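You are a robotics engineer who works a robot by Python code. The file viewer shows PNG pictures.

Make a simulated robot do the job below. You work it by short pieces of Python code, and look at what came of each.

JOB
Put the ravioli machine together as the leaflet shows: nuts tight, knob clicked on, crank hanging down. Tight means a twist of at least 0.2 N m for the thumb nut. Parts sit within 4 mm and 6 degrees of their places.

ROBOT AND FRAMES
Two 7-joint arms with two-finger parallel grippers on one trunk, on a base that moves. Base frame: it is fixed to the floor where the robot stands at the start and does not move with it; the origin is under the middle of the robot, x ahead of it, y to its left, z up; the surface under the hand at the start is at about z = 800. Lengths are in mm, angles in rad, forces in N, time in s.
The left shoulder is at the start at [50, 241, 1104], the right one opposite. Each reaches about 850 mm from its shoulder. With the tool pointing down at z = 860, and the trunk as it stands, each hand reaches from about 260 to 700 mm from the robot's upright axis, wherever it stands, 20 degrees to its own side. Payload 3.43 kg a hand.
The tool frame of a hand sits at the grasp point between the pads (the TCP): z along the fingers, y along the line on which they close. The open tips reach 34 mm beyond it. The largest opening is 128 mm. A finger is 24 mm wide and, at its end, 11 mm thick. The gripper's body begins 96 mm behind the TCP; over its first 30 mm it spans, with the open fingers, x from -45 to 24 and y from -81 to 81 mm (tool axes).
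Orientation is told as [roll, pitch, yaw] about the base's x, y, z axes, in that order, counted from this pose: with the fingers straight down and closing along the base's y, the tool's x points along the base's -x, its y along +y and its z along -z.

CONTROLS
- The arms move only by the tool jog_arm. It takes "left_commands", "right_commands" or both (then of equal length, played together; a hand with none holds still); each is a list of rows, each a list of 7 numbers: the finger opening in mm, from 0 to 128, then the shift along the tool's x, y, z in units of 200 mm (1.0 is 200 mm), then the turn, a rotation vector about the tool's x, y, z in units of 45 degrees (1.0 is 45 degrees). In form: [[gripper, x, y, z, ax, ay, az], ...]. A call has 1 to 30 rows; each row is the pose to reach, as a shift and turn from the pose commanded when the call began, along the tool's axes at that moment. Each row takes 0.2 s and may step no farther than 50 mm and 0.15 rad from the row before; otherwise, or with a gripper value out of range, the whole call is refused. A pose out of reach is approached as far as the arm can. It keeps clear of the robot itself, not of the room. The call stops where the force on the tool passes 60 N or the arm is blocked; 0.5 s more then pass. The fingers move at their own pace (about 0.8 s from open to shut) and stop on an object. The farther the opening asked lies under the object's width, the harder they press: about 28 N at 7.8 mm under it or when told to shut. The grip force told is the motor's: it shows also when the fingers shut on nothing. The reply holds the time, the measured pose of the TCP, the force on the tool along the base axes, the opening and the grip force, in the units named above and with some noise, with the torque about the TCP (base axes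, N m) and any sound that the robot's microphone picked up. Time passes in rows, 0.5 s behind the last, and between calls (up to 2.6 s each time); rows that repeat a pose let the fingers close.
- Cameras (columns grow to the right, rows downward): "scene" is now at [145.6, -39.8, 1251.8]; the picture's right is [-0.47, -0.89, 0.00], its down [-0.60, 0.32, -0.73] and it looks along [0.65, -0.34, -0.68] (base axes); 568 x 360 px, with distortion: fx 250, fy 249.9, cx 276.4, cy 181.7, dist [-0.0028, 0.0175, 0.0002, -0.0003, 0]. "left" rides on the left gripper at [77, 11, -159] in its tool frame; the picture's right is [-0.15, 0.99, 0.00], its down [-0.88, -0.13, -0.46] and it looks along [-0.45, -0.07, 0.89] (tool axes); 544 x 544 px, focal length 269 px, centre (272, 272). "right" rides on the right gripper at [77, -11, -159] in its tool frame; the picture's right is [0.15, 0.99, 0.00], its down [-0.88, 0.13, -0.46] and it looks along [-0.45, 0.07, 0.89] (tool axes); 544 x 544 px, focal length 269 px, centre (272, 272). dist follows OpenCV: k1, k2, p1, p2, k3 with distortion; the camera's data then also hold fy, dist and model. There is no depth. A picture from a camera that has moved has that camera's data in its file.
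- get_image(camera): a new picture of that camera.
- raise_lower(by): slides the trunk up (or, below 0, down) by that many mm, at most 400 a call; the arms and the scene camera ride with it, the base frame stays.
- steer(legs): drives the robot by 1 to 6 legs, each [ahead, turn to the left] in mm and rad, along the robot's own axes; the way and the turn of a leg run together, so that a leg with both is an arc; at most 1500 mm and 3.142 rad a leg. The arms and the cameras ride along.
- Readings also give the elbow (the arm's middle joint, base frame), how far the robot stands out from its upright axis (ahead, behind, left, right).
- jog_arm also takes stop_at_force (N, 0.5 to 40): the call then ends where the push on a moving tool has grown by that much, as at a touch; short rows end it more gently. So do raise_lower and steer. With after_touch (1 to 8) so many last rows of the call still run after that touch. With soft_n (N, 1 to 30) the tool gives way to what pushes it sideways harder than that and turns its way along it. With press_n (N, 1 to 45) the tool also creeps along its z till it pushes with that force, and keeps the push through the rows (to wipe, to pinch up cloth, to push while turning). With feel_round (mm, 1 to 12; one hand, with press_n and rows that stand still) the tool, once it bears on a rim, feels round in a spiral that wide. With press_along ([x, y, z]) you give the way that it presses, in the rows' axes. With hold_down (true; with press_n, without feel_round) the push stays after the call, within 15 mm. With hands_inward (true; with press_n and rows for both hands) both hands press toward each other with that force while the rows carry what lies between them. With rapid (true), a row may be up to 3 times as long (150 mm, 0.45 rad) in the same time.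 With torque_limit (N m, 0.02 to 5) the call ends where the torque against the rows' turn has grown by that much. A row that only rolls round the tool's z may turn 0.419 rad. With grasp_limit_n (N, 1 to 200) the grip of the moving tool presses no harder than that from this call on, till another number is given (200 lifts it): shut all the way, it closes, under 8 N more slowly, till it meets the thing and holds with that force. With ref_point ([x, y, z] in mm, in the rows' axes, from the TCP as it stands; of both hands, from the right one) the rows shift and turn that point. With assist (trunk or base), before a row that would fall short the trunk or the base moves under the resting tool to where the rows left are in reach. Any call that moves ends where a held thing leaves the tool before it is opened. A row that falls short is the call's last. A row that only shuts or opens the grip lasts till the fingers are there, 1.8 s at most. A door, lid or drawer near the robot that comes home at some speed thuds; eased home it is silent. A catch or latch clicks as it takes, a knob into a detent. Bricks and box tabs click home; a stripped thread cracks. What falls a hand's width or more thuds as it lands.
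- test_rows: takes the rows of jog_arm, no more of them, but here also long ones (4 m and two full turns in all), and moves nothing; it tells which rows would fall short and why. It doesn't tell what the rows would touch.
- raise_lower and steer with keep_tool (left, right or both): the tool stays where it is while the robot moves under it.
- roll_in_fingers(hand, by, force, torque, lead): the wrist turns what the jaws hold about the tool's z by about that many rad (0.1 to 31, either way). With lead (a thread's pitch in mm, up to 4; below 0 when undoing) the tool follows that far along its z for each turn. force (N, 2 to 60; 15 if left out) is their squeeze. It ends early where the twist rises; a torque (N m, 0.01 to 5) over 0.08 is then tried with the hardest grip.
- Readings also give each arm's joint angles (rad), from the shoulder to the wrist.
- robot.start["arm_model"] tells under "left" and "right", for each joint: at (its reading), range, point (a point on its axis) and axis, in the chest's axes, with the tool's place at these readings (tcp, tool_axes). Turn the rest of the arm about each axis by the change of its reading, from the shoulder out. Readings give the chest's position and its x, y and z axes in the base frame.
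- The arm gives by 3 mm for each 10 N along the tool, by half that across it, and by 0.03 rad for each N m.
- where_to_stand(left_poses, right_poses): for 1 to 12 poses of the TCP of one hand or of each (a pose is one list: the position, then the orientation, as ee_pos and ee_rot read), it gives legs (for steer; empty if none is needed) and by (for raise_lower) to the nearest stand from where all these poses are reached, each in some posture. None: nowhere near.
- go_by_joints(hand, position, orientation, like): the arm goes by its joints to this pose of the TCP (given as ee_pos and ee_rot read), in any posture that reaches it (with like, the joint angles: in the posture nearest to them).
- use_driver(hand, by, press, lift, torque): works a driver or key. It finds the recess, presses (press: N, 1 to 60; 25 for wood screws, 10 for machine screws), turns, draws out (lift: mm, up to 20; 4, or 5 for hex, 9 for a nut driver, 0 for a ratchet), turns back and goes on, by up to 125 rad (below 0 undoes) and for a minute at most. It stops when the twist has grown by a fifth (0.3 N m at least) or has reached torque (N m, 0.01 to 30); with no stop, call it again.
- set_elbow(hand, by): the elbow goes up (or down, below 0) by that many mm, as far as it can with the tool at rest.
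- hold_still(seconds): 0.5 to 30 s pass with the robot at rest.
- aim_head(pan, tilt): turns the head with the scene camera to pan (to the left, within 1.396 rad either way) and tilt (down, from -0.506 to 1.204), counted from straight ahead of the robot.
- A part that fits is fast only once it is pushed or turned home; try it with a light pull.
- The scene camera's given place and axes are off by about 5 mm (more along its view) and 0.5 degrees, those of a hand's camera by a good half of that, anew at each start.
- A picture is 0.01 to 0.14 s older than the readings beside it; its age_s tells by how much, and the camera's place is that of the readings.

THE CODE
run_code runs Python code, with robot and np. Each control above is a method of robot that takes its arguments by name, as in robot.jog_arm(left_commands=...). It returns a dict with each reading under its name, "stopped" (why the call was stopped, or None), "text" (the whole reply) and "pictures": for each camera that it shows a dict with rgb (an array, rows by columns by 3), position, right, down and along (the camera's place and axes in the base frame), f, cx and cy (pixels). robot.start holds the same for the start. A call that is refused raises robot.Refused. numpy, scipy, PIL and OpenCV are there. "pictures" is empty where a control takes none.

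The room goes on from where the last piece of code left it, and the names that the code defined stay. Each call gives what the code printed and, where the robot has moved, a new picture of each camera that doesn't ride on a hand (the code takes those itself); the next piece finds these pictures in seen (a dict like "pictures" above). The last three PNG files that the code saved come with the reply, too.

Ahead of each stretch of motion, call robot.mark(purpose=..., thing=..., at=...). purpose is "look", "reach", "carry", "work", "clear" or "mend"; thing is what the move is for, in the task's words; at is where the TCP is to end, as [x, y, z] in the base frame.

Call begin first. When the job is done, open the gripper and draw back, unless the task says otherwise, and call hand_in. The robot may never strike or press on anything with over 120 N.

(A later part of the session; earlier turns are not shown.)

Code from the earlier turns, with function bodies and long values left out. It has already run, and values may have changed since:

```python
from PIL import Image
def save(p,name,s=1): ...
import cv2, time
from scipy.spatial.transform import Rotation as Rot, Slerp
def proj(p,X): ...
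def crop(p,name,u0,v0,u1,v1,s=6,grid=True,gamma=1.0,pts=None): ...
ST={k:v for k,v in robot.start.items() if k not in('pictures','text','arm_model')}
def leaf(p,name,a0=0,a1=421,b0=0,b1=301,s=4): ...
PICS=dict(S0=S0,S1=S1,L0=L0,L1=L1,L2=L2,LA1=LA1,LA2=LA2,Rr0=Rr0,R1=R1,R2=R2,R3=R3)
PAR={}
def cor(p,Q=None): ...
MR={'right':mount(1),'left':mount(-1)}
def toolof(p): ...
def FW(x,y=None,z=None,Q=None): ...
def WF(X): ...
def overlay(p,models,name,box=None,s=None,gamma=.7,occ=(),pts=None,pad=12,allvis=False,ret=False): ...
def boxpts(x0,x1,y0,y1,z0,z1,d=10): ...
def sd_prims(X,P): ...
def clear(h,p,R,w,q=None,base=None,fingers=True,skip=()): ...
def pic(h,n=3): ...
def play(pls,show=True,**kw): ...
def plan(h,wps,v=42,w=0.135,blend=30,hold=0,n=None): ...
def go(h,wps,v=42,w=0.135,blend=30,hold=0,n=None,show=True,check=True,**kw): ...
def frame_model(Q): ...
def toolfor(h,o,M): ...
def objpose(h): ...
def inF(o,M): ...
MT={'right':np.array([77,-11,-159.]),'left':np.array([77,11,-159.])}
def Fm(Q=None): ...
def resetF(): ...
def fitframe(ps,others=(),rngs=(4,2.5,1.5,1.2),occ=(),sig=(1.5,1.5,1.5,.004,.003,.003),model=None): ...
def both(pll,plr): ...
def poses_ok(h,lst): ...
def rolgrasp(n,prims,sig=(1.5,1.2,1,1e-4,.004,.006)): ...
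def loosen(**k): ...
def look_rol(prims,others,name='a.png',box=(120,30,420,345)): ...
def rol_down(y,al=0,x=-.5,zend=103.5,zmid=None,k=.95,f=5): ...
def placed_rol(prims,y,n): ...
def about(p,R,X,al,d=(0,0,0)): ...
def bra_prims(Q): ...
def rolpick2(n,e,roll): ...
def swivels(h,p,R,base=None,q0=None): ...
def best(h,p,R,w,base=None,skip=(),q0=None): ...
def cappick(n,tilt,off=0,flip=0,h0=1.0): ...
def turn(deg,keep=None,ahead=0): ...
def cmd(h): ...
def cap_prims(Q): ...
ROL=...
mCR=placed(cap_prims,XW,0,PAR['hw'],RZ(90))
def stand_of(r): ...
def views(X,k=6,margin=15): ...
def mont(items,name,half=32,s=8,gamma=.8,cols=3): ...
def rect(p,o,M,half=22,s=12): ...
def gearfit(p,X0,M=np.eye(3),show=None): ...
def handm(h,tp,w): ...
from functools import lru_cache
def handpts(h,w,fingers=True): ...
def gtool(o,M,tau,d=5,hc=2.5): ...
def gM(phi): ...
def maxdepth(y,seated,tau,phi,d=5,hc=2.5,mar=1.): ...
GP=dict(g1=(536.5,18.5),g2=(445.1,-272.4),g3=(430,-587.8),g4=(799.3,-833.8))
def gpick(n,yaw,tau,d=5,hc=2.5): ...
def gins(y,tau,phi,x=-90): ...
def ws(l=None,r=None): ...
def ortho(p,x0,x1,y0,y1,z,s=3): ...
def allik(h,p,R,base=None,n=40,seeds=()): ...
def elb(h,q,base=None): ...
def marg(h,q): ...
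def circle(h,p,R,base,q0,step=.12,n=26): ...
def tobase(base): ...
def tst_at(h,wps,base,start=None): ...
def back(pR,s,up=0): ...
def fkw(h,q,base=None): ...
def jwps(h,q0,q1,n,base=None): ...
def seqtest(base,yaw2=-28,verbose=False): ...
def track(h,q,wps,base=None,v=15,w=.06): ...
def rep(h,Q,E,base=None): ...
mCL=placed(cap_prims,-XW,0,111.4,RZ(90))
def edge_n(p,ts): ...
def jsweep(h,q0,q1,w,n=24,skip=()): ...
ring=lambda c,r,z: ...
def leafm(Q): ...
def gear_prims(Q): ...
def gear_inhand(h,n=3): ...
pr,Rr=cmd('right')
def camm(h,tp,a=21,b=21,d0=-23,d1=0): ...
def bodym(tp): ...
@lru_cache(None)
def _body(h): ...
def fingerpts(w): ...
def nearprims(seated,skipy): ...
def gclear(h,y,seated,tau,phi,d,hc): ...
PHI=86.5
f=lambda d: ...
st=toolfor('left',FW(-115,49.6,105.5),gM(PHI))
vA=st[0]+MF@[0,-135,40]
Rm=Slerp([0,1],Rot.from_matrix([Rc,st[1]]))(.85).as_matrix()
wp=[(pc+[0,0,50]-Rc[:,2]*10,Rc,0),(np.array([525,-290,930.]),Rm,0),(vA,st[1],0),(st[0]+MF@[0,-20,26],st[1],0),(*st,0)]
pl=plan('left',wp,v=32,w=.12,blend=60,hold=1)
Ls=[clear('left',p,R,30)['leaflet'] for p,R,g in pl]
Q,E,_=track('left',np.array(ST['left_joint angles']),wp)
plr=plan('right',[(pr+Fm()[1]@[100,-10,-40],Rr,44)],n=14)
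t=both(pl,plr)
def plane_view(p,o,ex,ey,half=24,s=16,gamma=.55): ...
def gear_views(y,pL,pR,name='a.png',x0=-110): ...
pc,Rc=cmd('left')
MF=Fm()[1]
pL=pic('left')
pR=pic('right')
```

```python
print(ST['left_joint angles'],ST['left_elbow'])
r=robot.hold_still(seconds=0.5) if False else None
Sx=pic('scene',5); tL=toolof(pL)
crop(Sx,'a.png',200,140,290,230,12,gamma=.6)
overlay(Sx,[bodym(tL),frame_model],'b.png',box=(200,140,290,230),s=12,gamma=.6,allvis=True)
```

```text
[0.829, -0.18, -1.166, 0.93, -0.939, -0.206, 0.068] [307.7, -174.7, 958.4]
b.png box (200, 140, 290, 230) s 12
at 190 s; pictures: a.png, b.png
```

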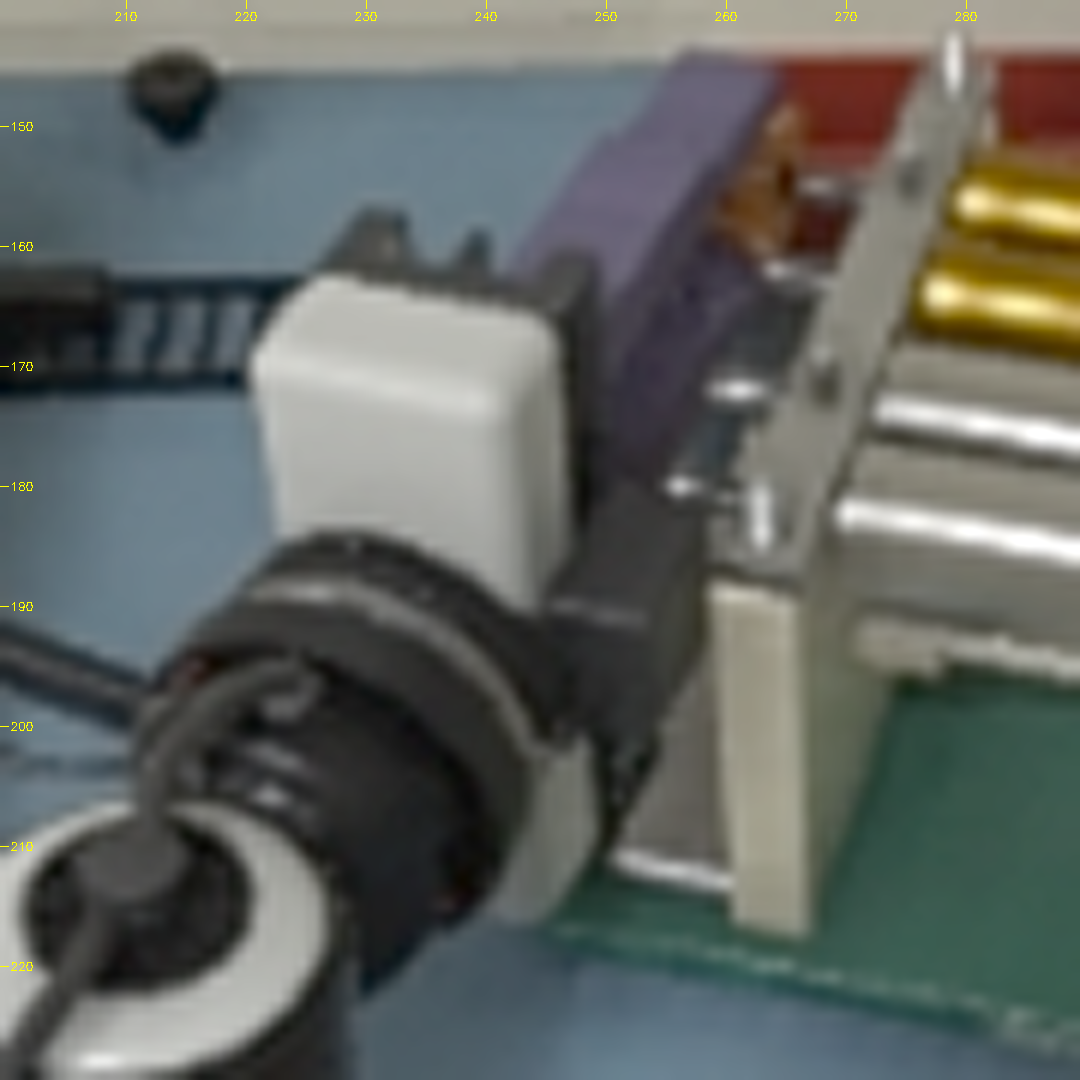

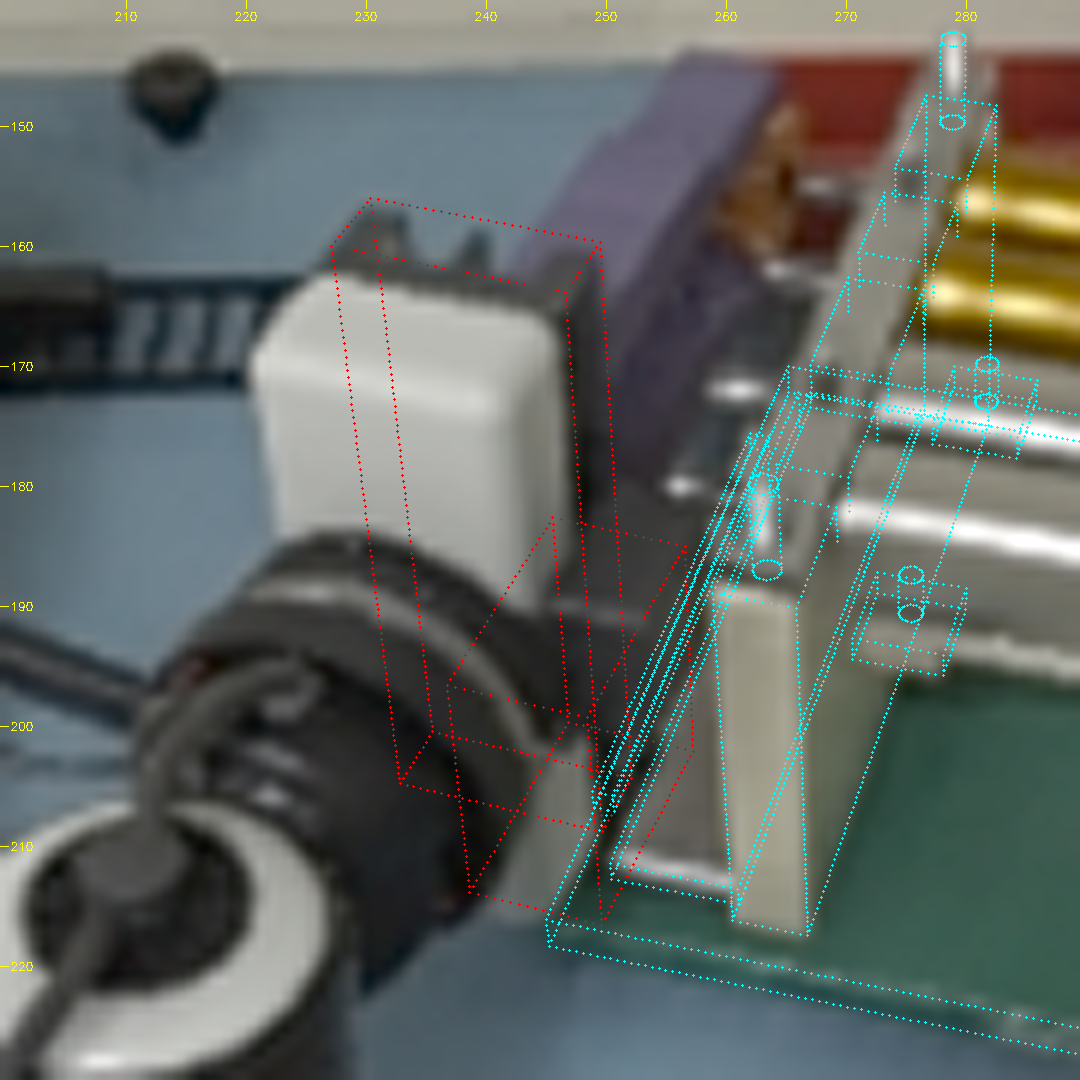

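```python
def boxm(tp,b=13,z0=-155,z1=-104,x0=-45): return lambda Q:(tp[0],tp[1],[('b',x0,-20,-b,b,z0,z1)])
t62=toolof(PICS['R61']); t51=toolof(PICS['R50'])
print(t62[0])
overlay(PICS['S62'],[boxm(t62)],'a.png',box=(435,45,515,100),s=12,gamma=.45,allvis=True)
overlay(PICS['S51'],[boxm(t51)],'b.png',box=(115,180,175,245),s=12,gamma=.45,allvis=True)
overlay(Sx,[boxm(tL)],'c.png',box=(232,168,272,216),s=20,gamma=.45,allvis=True)
```

```text
[ 850.16 -374.39  973.14]
a.png box (435, 45, 515, 100) s 12
b.png box (115, 180, 175, 245) s 12
c.png box (232, 168, 272, 216) s 20
at 190 s; pictures: a.png, b.png, c.png
```

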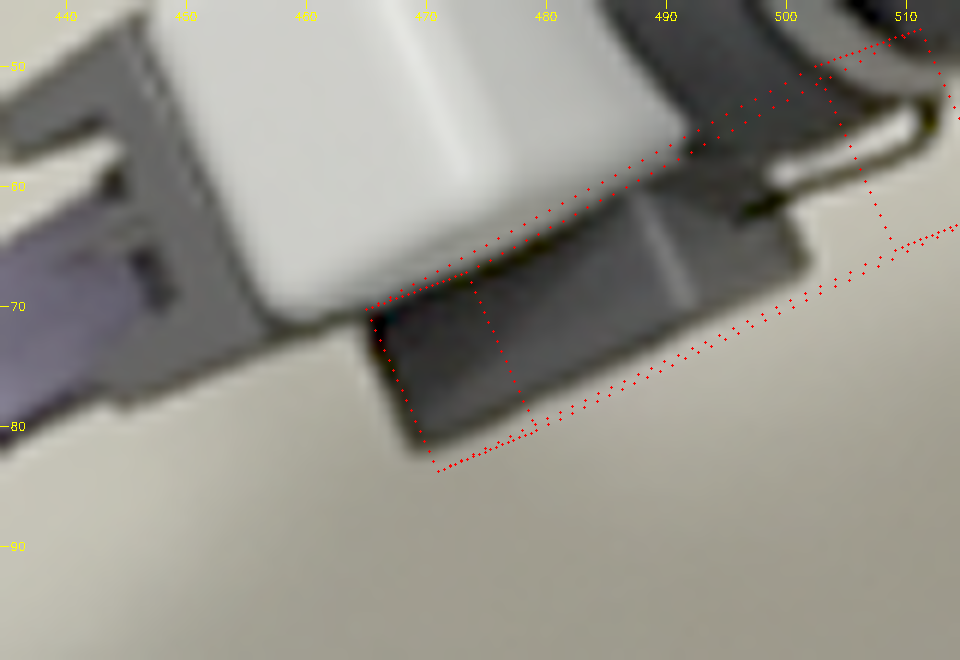

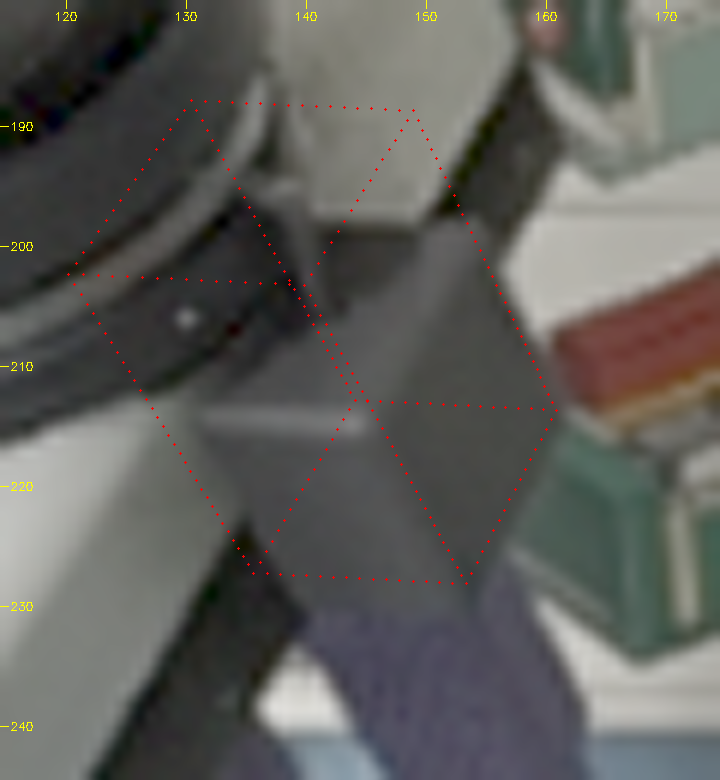

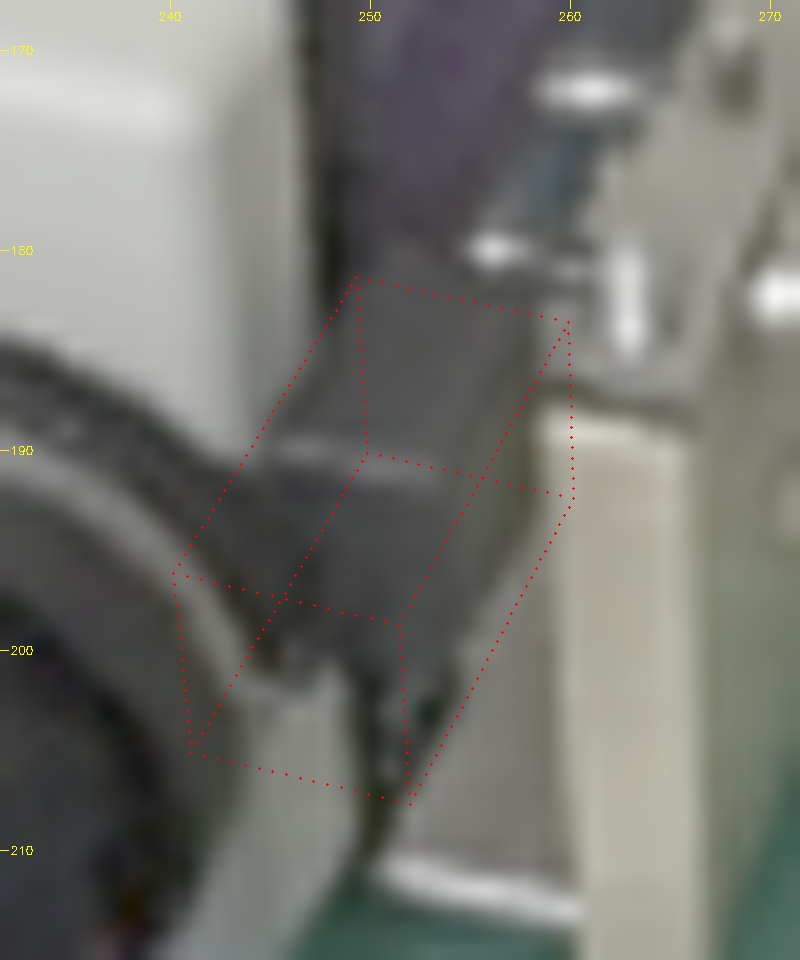

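```python
@lru_cache(None)
def _body(h):
    cy=MT[h][1]; C=boxpts(-13,13,-15,15,-26,1,5)@MR[h].T+MT[h]
    a,z=np.meshgrid(np.linspace(0,2*np.pi,24,endpoint=False),np.arange(-200,-145,8)); cyl=np.c_[40*np.cos(a.ravel()),40*np.sin(a.ravel()),z.ravel()]
    return np.concatenate([boxpts(-20,24,-66,66,-114,-96,4),boxpts(-24,27,-67,67,-152,-112,6),boxpts(-44.5,-20,-16,16,-145,-101,2),C,boxpts(30,70,cy-8,cy+8,-195,-168),cyl])
resetF(); oF,MF=Fm()
def gpose(h,x,y,phi,piv):
    p,R=toolfor(h,FW(x,y,105.5),gM(phi)); c=FW(x-7,y,105.5); Mx=Rot.from_rotvec(R[:,1]*np.radians(-piv)).as_matrix()
    return c+Mx@(p-c),Mx@R
def gcl(h,p,R,y,seated,w=(29.4,)):
    P=nearprims(seated,y); F_=np.concatenate([fingerpts(k) for k in w])
    f=sd_prims((p+F_@R.T-oF)@MF,P).min(); b=sd_prims((p+_body(h)@R.T-oF)@MF,P).min(); L=clear(h,p,R,36,fingers=False)
    return f"f{f:.1f} b{b:.1f} L{L['leaflet']:.0f}"
print(WF(gpose('left',-100,49.6,86,5)[0]-gpose('left',-100,49.6,86,5)[1][:,2]*100),WF(gpose('left',-100,49.6,86,0)[0]-gpose('left',-100,49.6,86,0)[1][:,2]*100))
for phi in(86.5,83,80,76,70):
    print(phi,' | '.join(f"{x},{pv}: "+gcl('left',*gpose('left',x,49.6,phi,pv),49.6,[]) for x,pv in[(-111,0),(-108,2.5),(-103,4.5),(-97,7.3),(-90,10.5)]))
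```

```text
[-131.24  -73.43  114.1 ] [-120.4   -75.07  114.26]
86.5 -111,0: f10.0 b-2.0 L16 | -108,2.5: f10.0 b0.7 L10 | -103,4.5: f8.3 b0.2 L6 | -97,7.3: f7.1 b0.6 L4 | -90,10.5: f1.3 b0.9 L5
83 -111,0: f7.9 b-2.0 L20 | -108,2.5: f7.8 b0.7 L14 | -103,4.5: f5.4 b0.2 L10 | -97,7.3: f3.3 b0.6 L5 | -90,10.5: f1.3 b0.9 L5
80 -111,0: f7.3 b-2.0 L23 | -108,2.5: f6.9 b0.7 L17 | -103,4.5: f4.3 b0.2 L14 | -97,7.3: f1.7 b0.6 L8 | -90,10.5: f-0.9 b0.9 L5
76 -111,0: f6.7 b1.7 L27 | -108,2.5: f5.3 b2.1 L21 | -103,4.5: f3.7 b2.2 L17 | -97,7.3: f1.4 b2.5 L11 | -90,10.5: f-1.6 b2.7 L6
70 -111,0: f5.5 b3.7 L32 | -108,2.5: f3.7 b6.6 L26 | -103,4.5: f0.7 b6.5 L22 | -97,7.3: f0.7 b7.3 L16 | -90,10.5: f-2.1 b7.9 L10
at 190 s; pictures: none, as the robot has not moved
```

```python
PHI=83.5; OFF=np.array([0,1.4,.3])
pa,Ra=gpose('left',-110.8,49.6,PHI,2.5); pa=pa+MF@OFF
r=go('left',[(pa,Ra,0)],v=3,w=.02,n=4,hold=1)
pL=pic('left'); pR=pic('right'); gear_views(49.6,pL,pR,x0=-106); print(inF(*objpose('left'))[0])
```

```text
L t 191.5 p [723.9, -504.1, 909.4] r [1.454, -0.018, -2.19] F [0.4, 0.3, 0.0] T [0.0, 0.01, -0.02] w 29.1 g 18.8 stop: None
   > left joints allow a turn about the tool's z of: [2.793, -2.618]
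   > stops so far: 1
   err [ 0.15 -0.66  0.38] [-1.52  3.96 -2.85]
[-110.23   51.1   106.2 ]
at 191 s; pictures: scene, a.png
```

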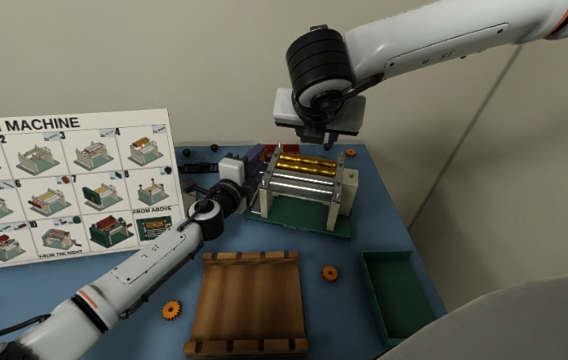

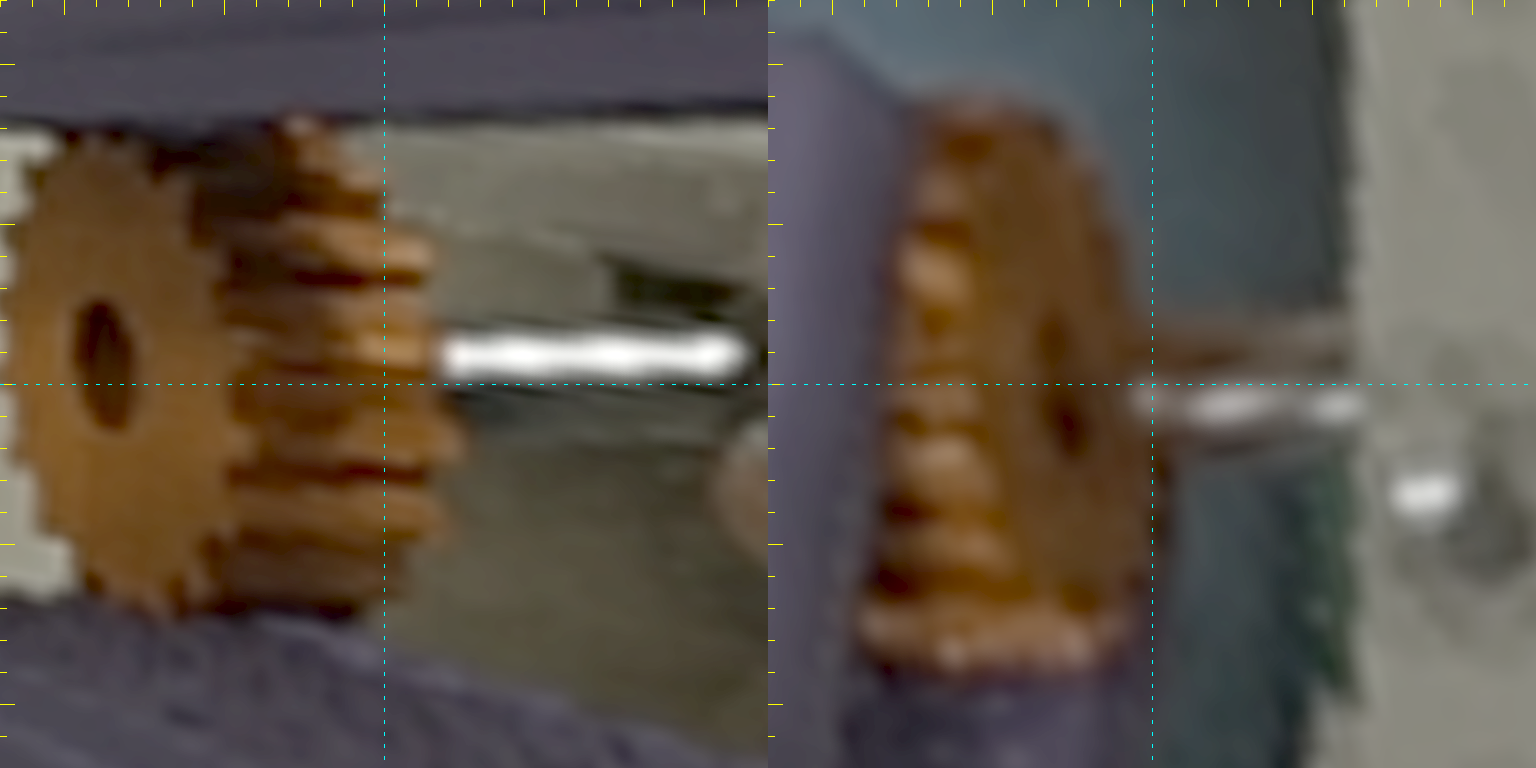

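```python
OFF=np.array([0,1.9,-.5])
def gwp(h,y,phi,l,off,w=0): return [(lambda a:(a[0]+MF@off,a[1],w))(gpose(h,x,y,phi,pv)) for x,pv in l]
r=go('left',gwp('left',49.6,PHI,[(-110.4,2.7),(-102.5,5.2)],OFF),v=1.8,blend=.5,stop_at_force=3.5,grasp_limit_n=10)
pL=pic('left'); pR=pic('right'); gear_views(49.6,pL,pR,x0=-102); print(inF(*objpose('left'))[0])
```

```text
L t 192.8 p [722.1, -510.1, 907.8] r [1.452, -0.026, -2.231] F [-1.5, 2.3, -0.9] T [0.06, 0.01, -0.05] w 29.4 g 12.2 stop: None
   > left joints allow a turn about the tool's z of: [2.967, -3.142]
   > stops so far: 1
   err [ 0.67 -0.2   1.3 ] [-3.15  3.68  1.92]
[-102.73   51.58  106.42]
at 193 s; pictures: scene, a.png
```

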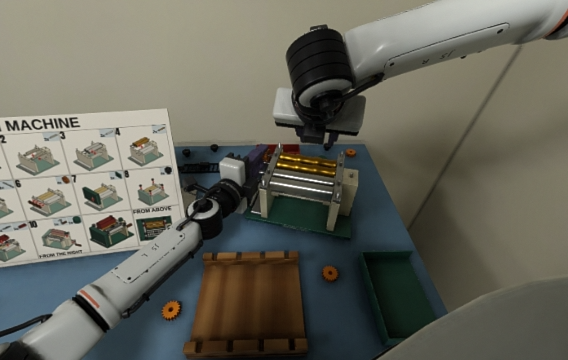

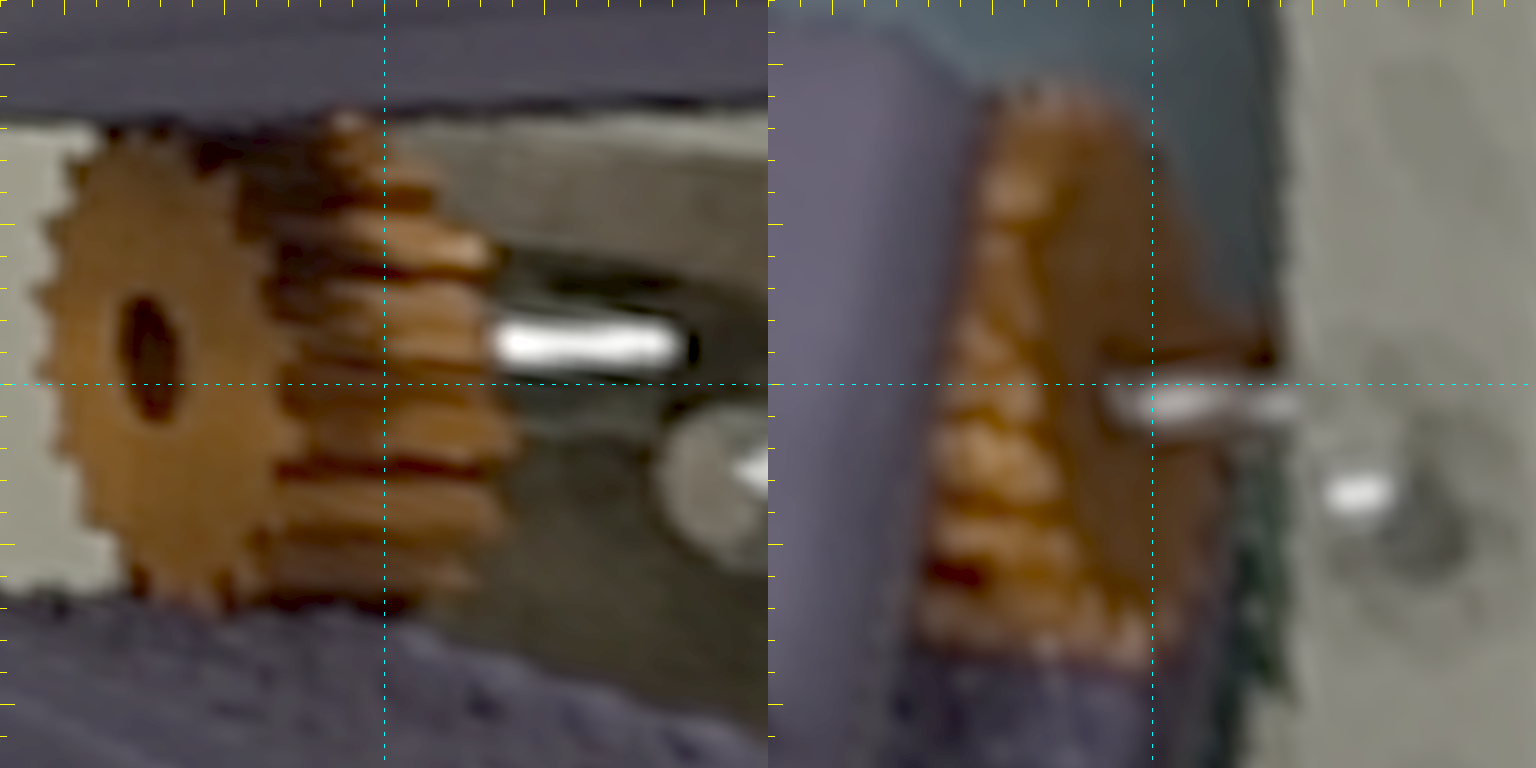

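```python
OFF=np.array([0,1.3,-.7])
r=go('left',gwp('left',49.6,PHI,[(-97,7.5),(-90,10.6)],OFF),v=2,blend=.5,stop_at_force=7)
pL=pic('left'); pR=pic('right'); gear_views(49.6,pL,pR,x0=-98); print(inF(*objpose('left'))[0],np.array(ST['left_contact_force'])@MF)
Sx=pic('scene',5); crop(Sx,'b.png',165,140,290,250,9,gamma=.6)
```

```text
L t 194.4 p [718.1, -516.7, 908.2] r [1.454, -0.031, -2.311] F [3.2, 4.6, 1.4] T [-0.01, 0.0, 0.2] w 29.4 g 11.9 stop: None
   > left joints allow a turn about the tool's z of: [4.363, -4.887]
   > stops so far: 1
   err [2.09 3.26 1.34] [-0.74  0.43 16.74]
[-94.35  50.13 106.31] [-5.58  0.47  1.4 ]
at 194 s; pictures: scene, a.png, b.png
```

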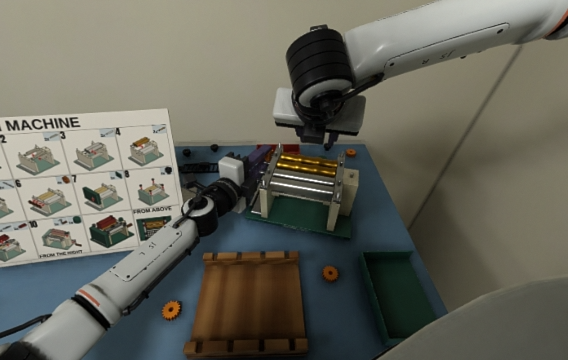

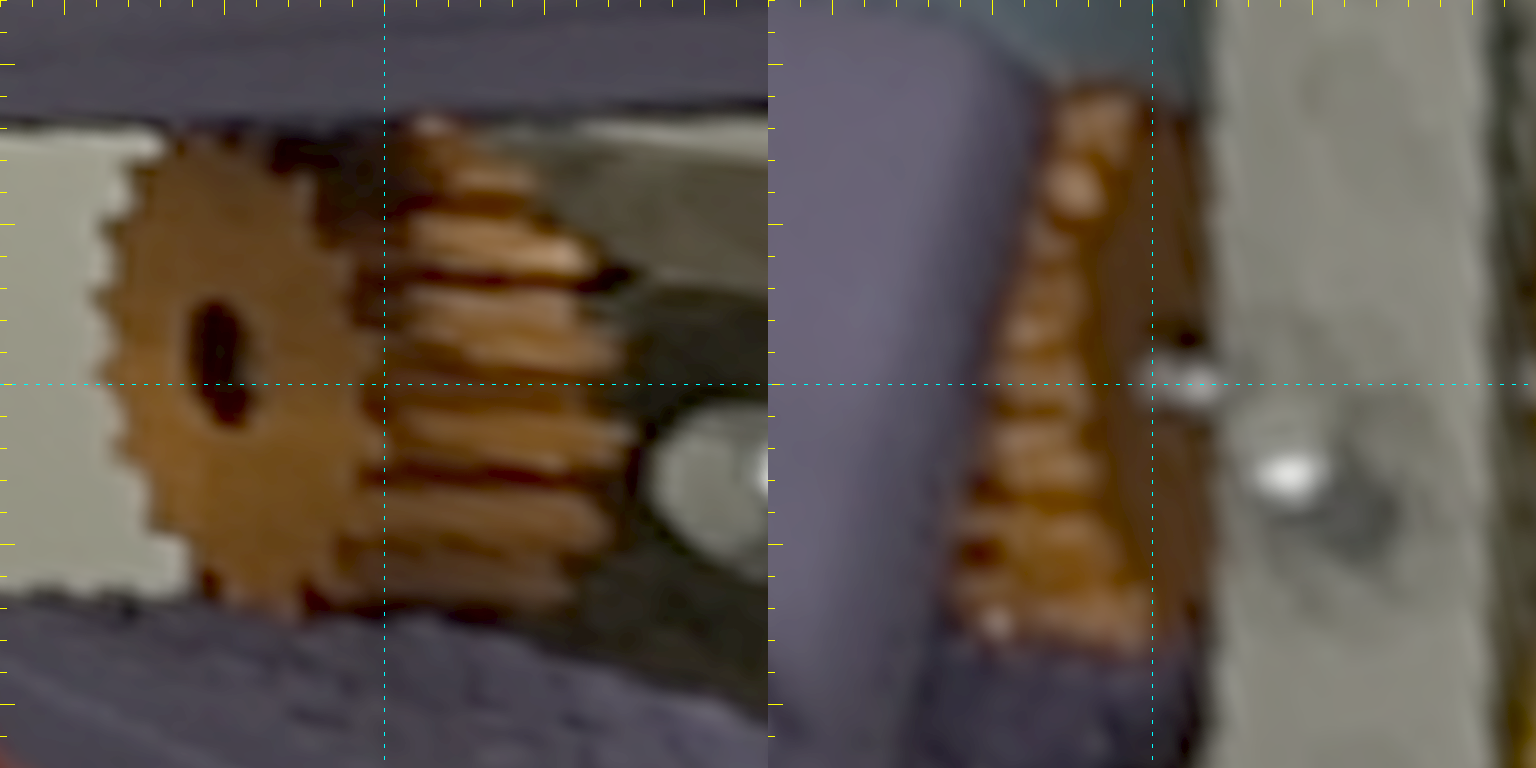

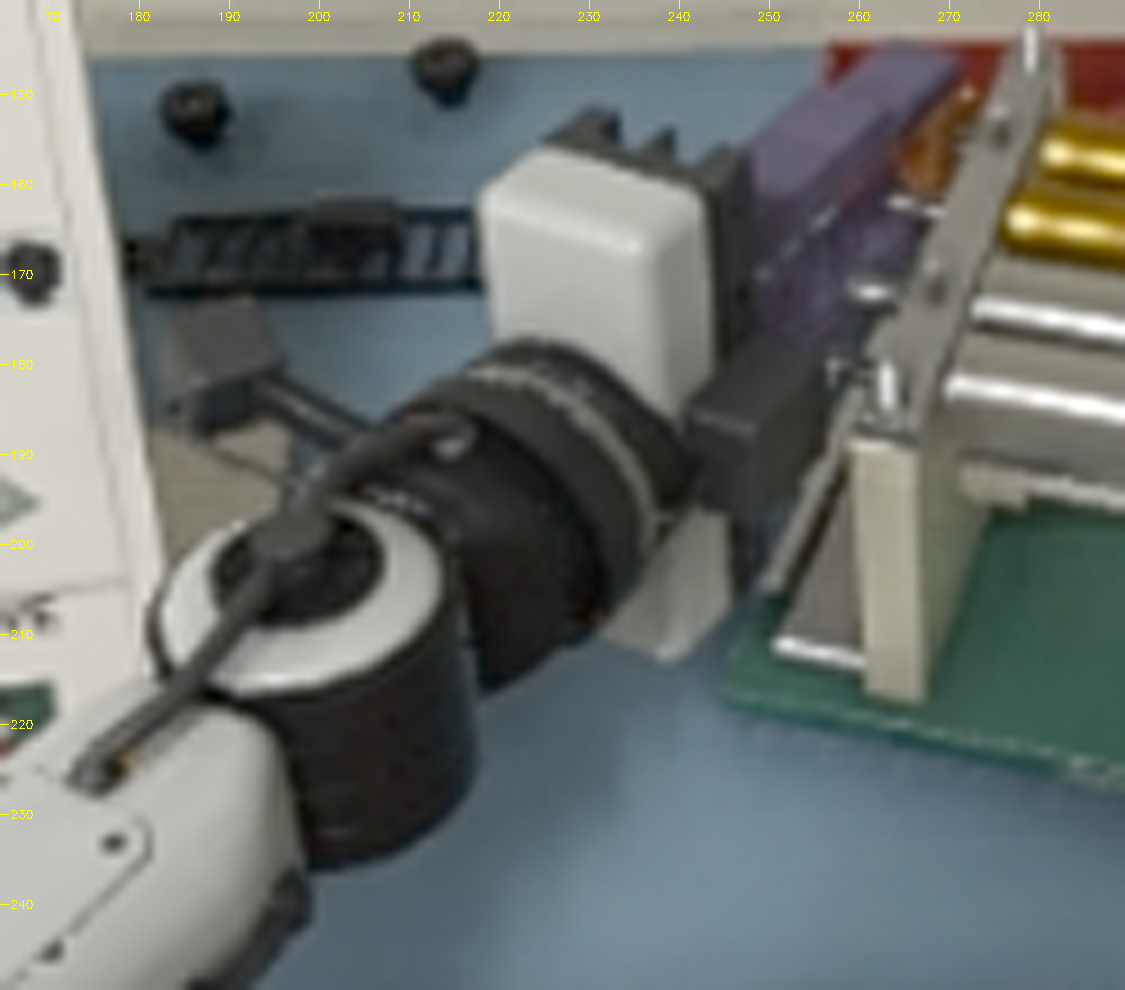

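```python
for k in('LA1','LA2','L68','L69','R50','R52','R24'):
    p=PICS[k]; o,M,_=leafm(PAR); X=o+M@[157,120,0]; X7=o+M@[260,120,0]; pc=cor(p); print(k,proj(pc,X).round(),proj(pc,X7).round(),np.linalg.norm(X-pc['position']).round())
leaf(PICS['LA2'],'a.png',105,315,80,175,7)
```

```text
LA1 [323. -37.] [148.  -1.] 233.0
LA2 [336. 194.] [212. 212.] 233.0
L68 [291. 164.] [366. 151.] 385.0
L69 [287. 116.] [377. 100.] 341.0
R50 [646. 111.] [510. 328.] 184.0
R52 [785. 100.] [561. 371.] 165.0
R24 [706. 151.] [613. 346.] 243.0
at 194 s; pictures: a.png
```

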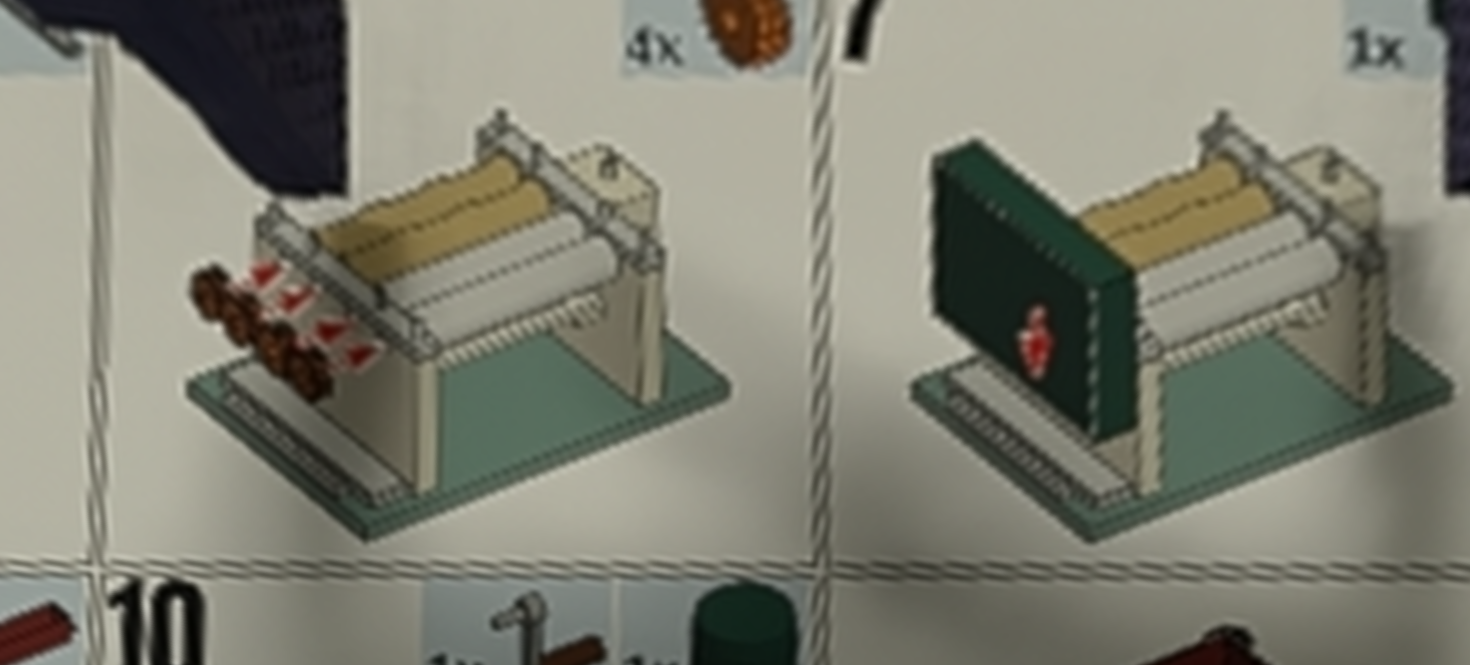

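```python
r=go('left',gwp('left',49.6,PHI,[(-86,10.7)],OFF),v=1.2,stop_at_force=7,grasp_limit_n=22,hold=1)
pL=pic('left'); pR=pic('right'); gear_views(49.6,pL,pR,x0=-98); print(inF(*objpose('left'))[0],np.array(ST['left_contact_force'])@MF)
```

```text
L t 195.8 p [718.7, -517.0, 907.3] r [1.456, -0.031, -2.309] F [2.2, 10.1, 2.3] T [-0.01, -0.02, 0.24] w 29.1 g 21.5 stop: None
   > left joints allow a turn about the tool's z of: [4.363, -4.538]
   > stops so far: 1
   err [2.62 6.43 0.22] [-1.65  0.38 19.48]
[-93.43  49.04 105.22] [-9.85 -3.15  2.3 ]
at 196 s; pictures: scene, a.png
```

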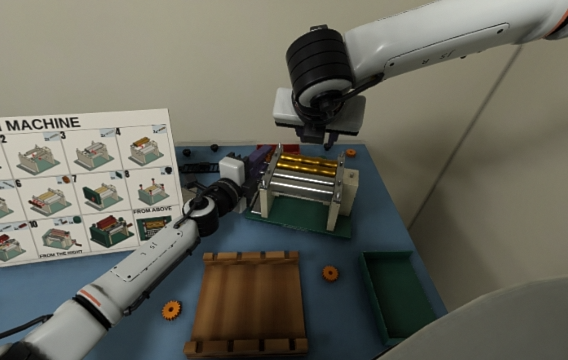

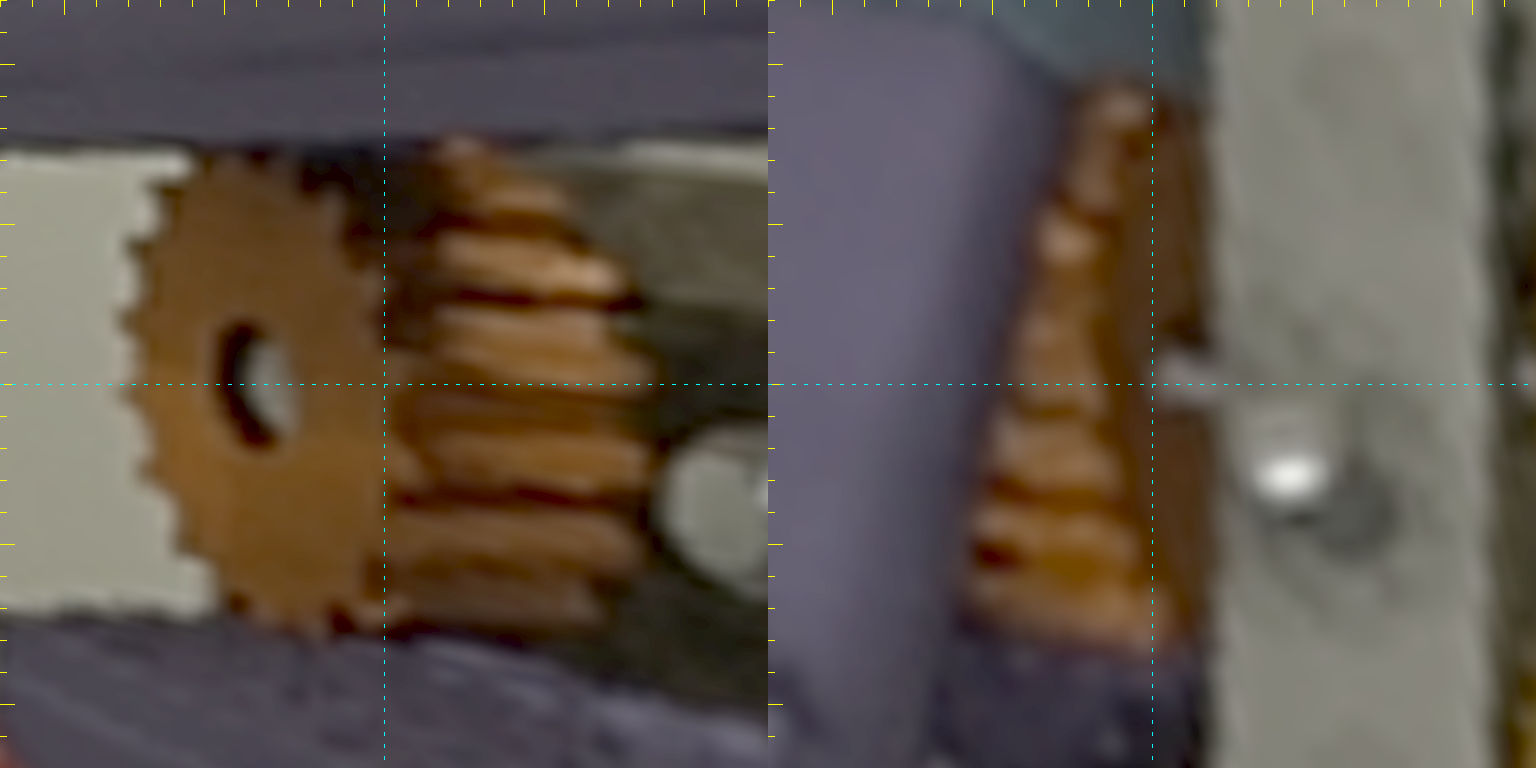

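```python
ks=[k for k in PICS if k[0]=='R'][-6:]; print(ks)
for k in ks:
    p=PICS[k]; resetF(); print(k,p['position'].round(2),p['along'].round(4),end=' '); print(gearfit(p,(*GP['g4'],812))[0]); fitframe([p],[mCL,mCR,*ROL],rngs=(2.5,1.5,1.2))
resetF()
A=PICS[ks[3]]['rgb'].astype(int); B=PICS[ks[-1]]['rgb'].astype(int)
Image.fromarray(cv2.resize(np.clip(128+(B-A)*2,0,255).astype(np.uint8)[120:345,100:380],None,fx=5,fy=5,interpolation=cv2.INTER_CUBIC)).save('a.png')
```

```text
['R75', 'R77', 'R80', 'R82', 'R84', 'R87']
R75 [ 571.  -574.7 1203.7] [ 0.19 -0.18 -0.96] [ 798.52 -834.5   812.  ]
frame shift [-1.23  0.18  0.39 -1.52  0.52 -0.17] med res [(93, np.float64(0.2))]
R77 [ 571.1 -574.6 1203.6] [ 0.19 -0.18 -0.96] [ 798.61 -834.31  812.  ]
frame shift [-1.17  0.16  0.23 -2.02  0.48 -0.65] med res [(94, np.float64(0.18))]
R80 [ 570.9 -574.6 1203.7] [ 0.19 -0.18 -0.96] [ 798.57 -834.39  812.  ]
frame shift [-1.22  0.15  0.24 -2.06  0.45 -0.81] med res [(96, np.float64(0.16))]
R82 [ 571.  -574.5 1203.7] [ 0.19 -0.18 -0.96] [ 798.6 -834.3  812. ]
frame shift [-1.18  0.18  0.19 -1.48  0.52 -0.44] med res [(98, np.float64(0.21))]
R84 [ 572.  -573.7 1203.9] [ 0.19 -0.18 -0.96] [ 799.97 -835.03  812.  ]
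frame shift [-0.39  0.15  0.57 -1.42  0.42  0.46] med res [(94, np.float64(0.14))]
R87 [ 571.7 -573.4 1204.1] [ 0.19 -0.19 -0.96] [ 800.03 -835.11  812.  ]
frame shift [-0.31  0.1   0.45 -1.47  0.29  0.41] med res [(92, np.float64(0.21))]
at 196 s; pictures: a.png
```

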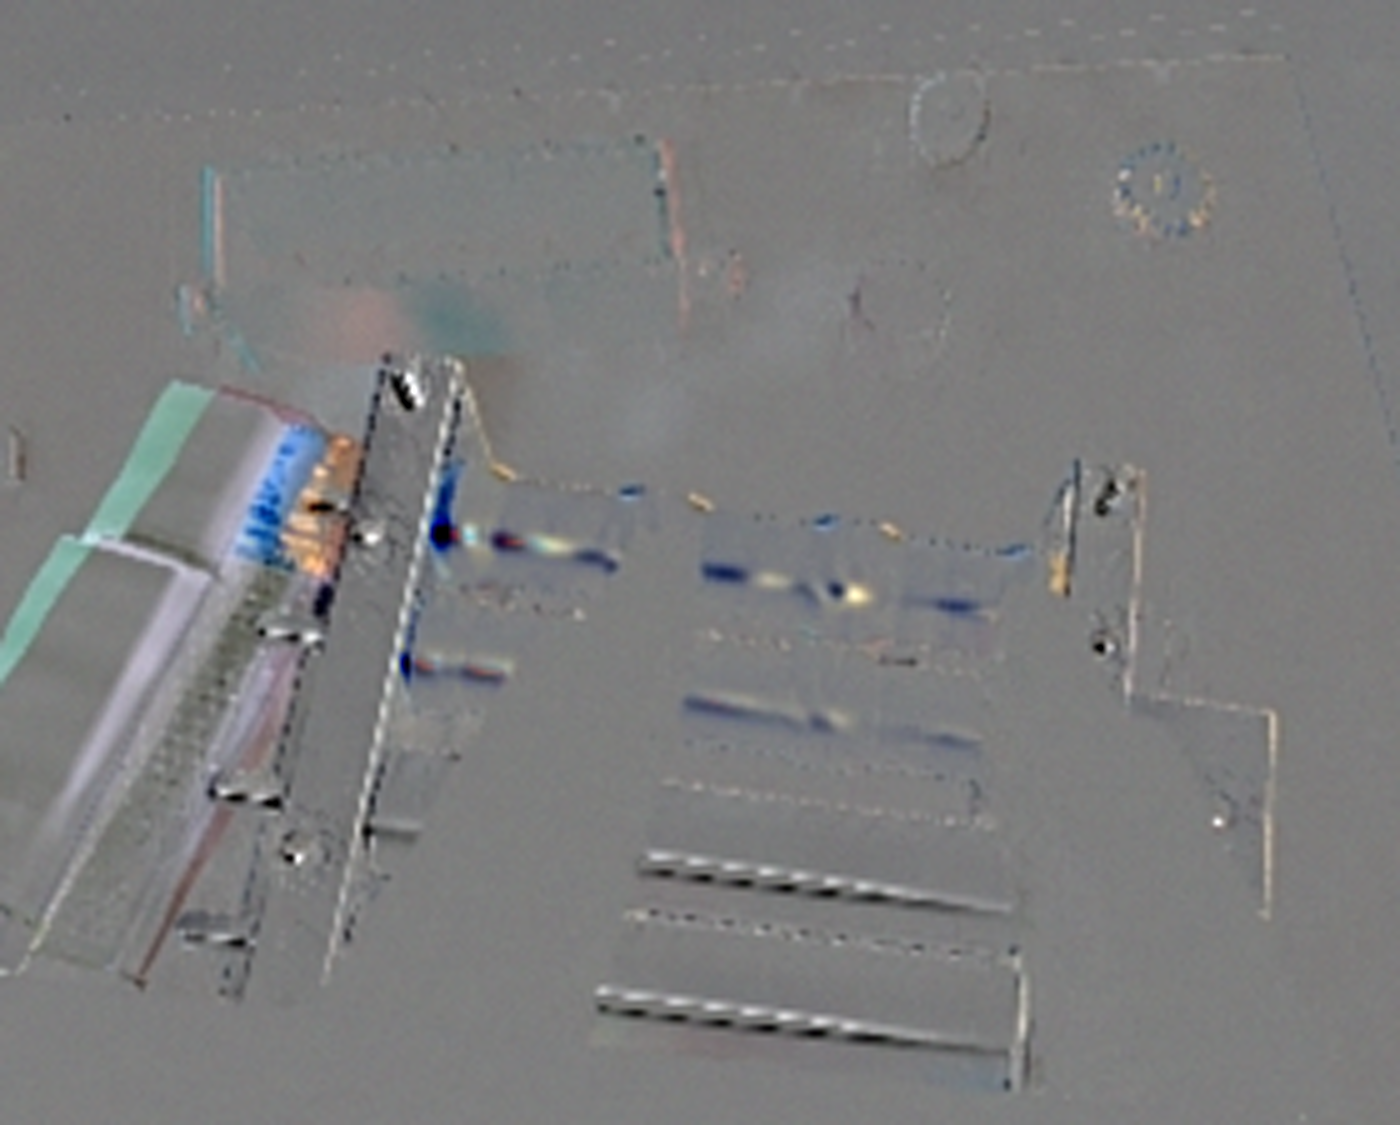

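```python
OFF=np.array([0,.6,-.5])
r=go('left',gwp('left',49.6,PHI,[(-81.5,11.3)],OFF),v=1.2,stop_at_force=7,grasp_limit_n=28,hold=1)
pL=pic('left'); pR=pic('right'); gear_views(49.6,pL,pR,x0=-98); print(inF(*objpose('left'))[0],np.array(ST['left_contact_force'])@MF)
resetF(); print(gearfit(pR,(*GP['g4'],812))[0]); fitframe([pR],[mCL,mCR,*ROL],rngs=(2.5,1.5,1.2)); resetF()
```

```text
L t 197.4 p [716.0, -521.9, 906.9] r [1.456, -0.03, -2.328] F [5.4, 5.2, -0.6] T [0.05, -0.02, 0.22] w 28.7 g 27.7 stop: None
   > left joints allow a turn about the tool's z of: [4.363, -4.712]
   > stops so far: 1
   err [3.17 4.16 0.22] [ 0.18 -0.21 10.54]
[-87.05  49.71 105.38] [-7.2   2.07 -0.6 ]
[ 799.94 -835.18  812.  ]
frame shift [-0.35  0.06  0.35 -1.78  0.19 -0.07] med res [(88, np.float64(0.23))]
at 197 s; pictures: scene, a.png
```

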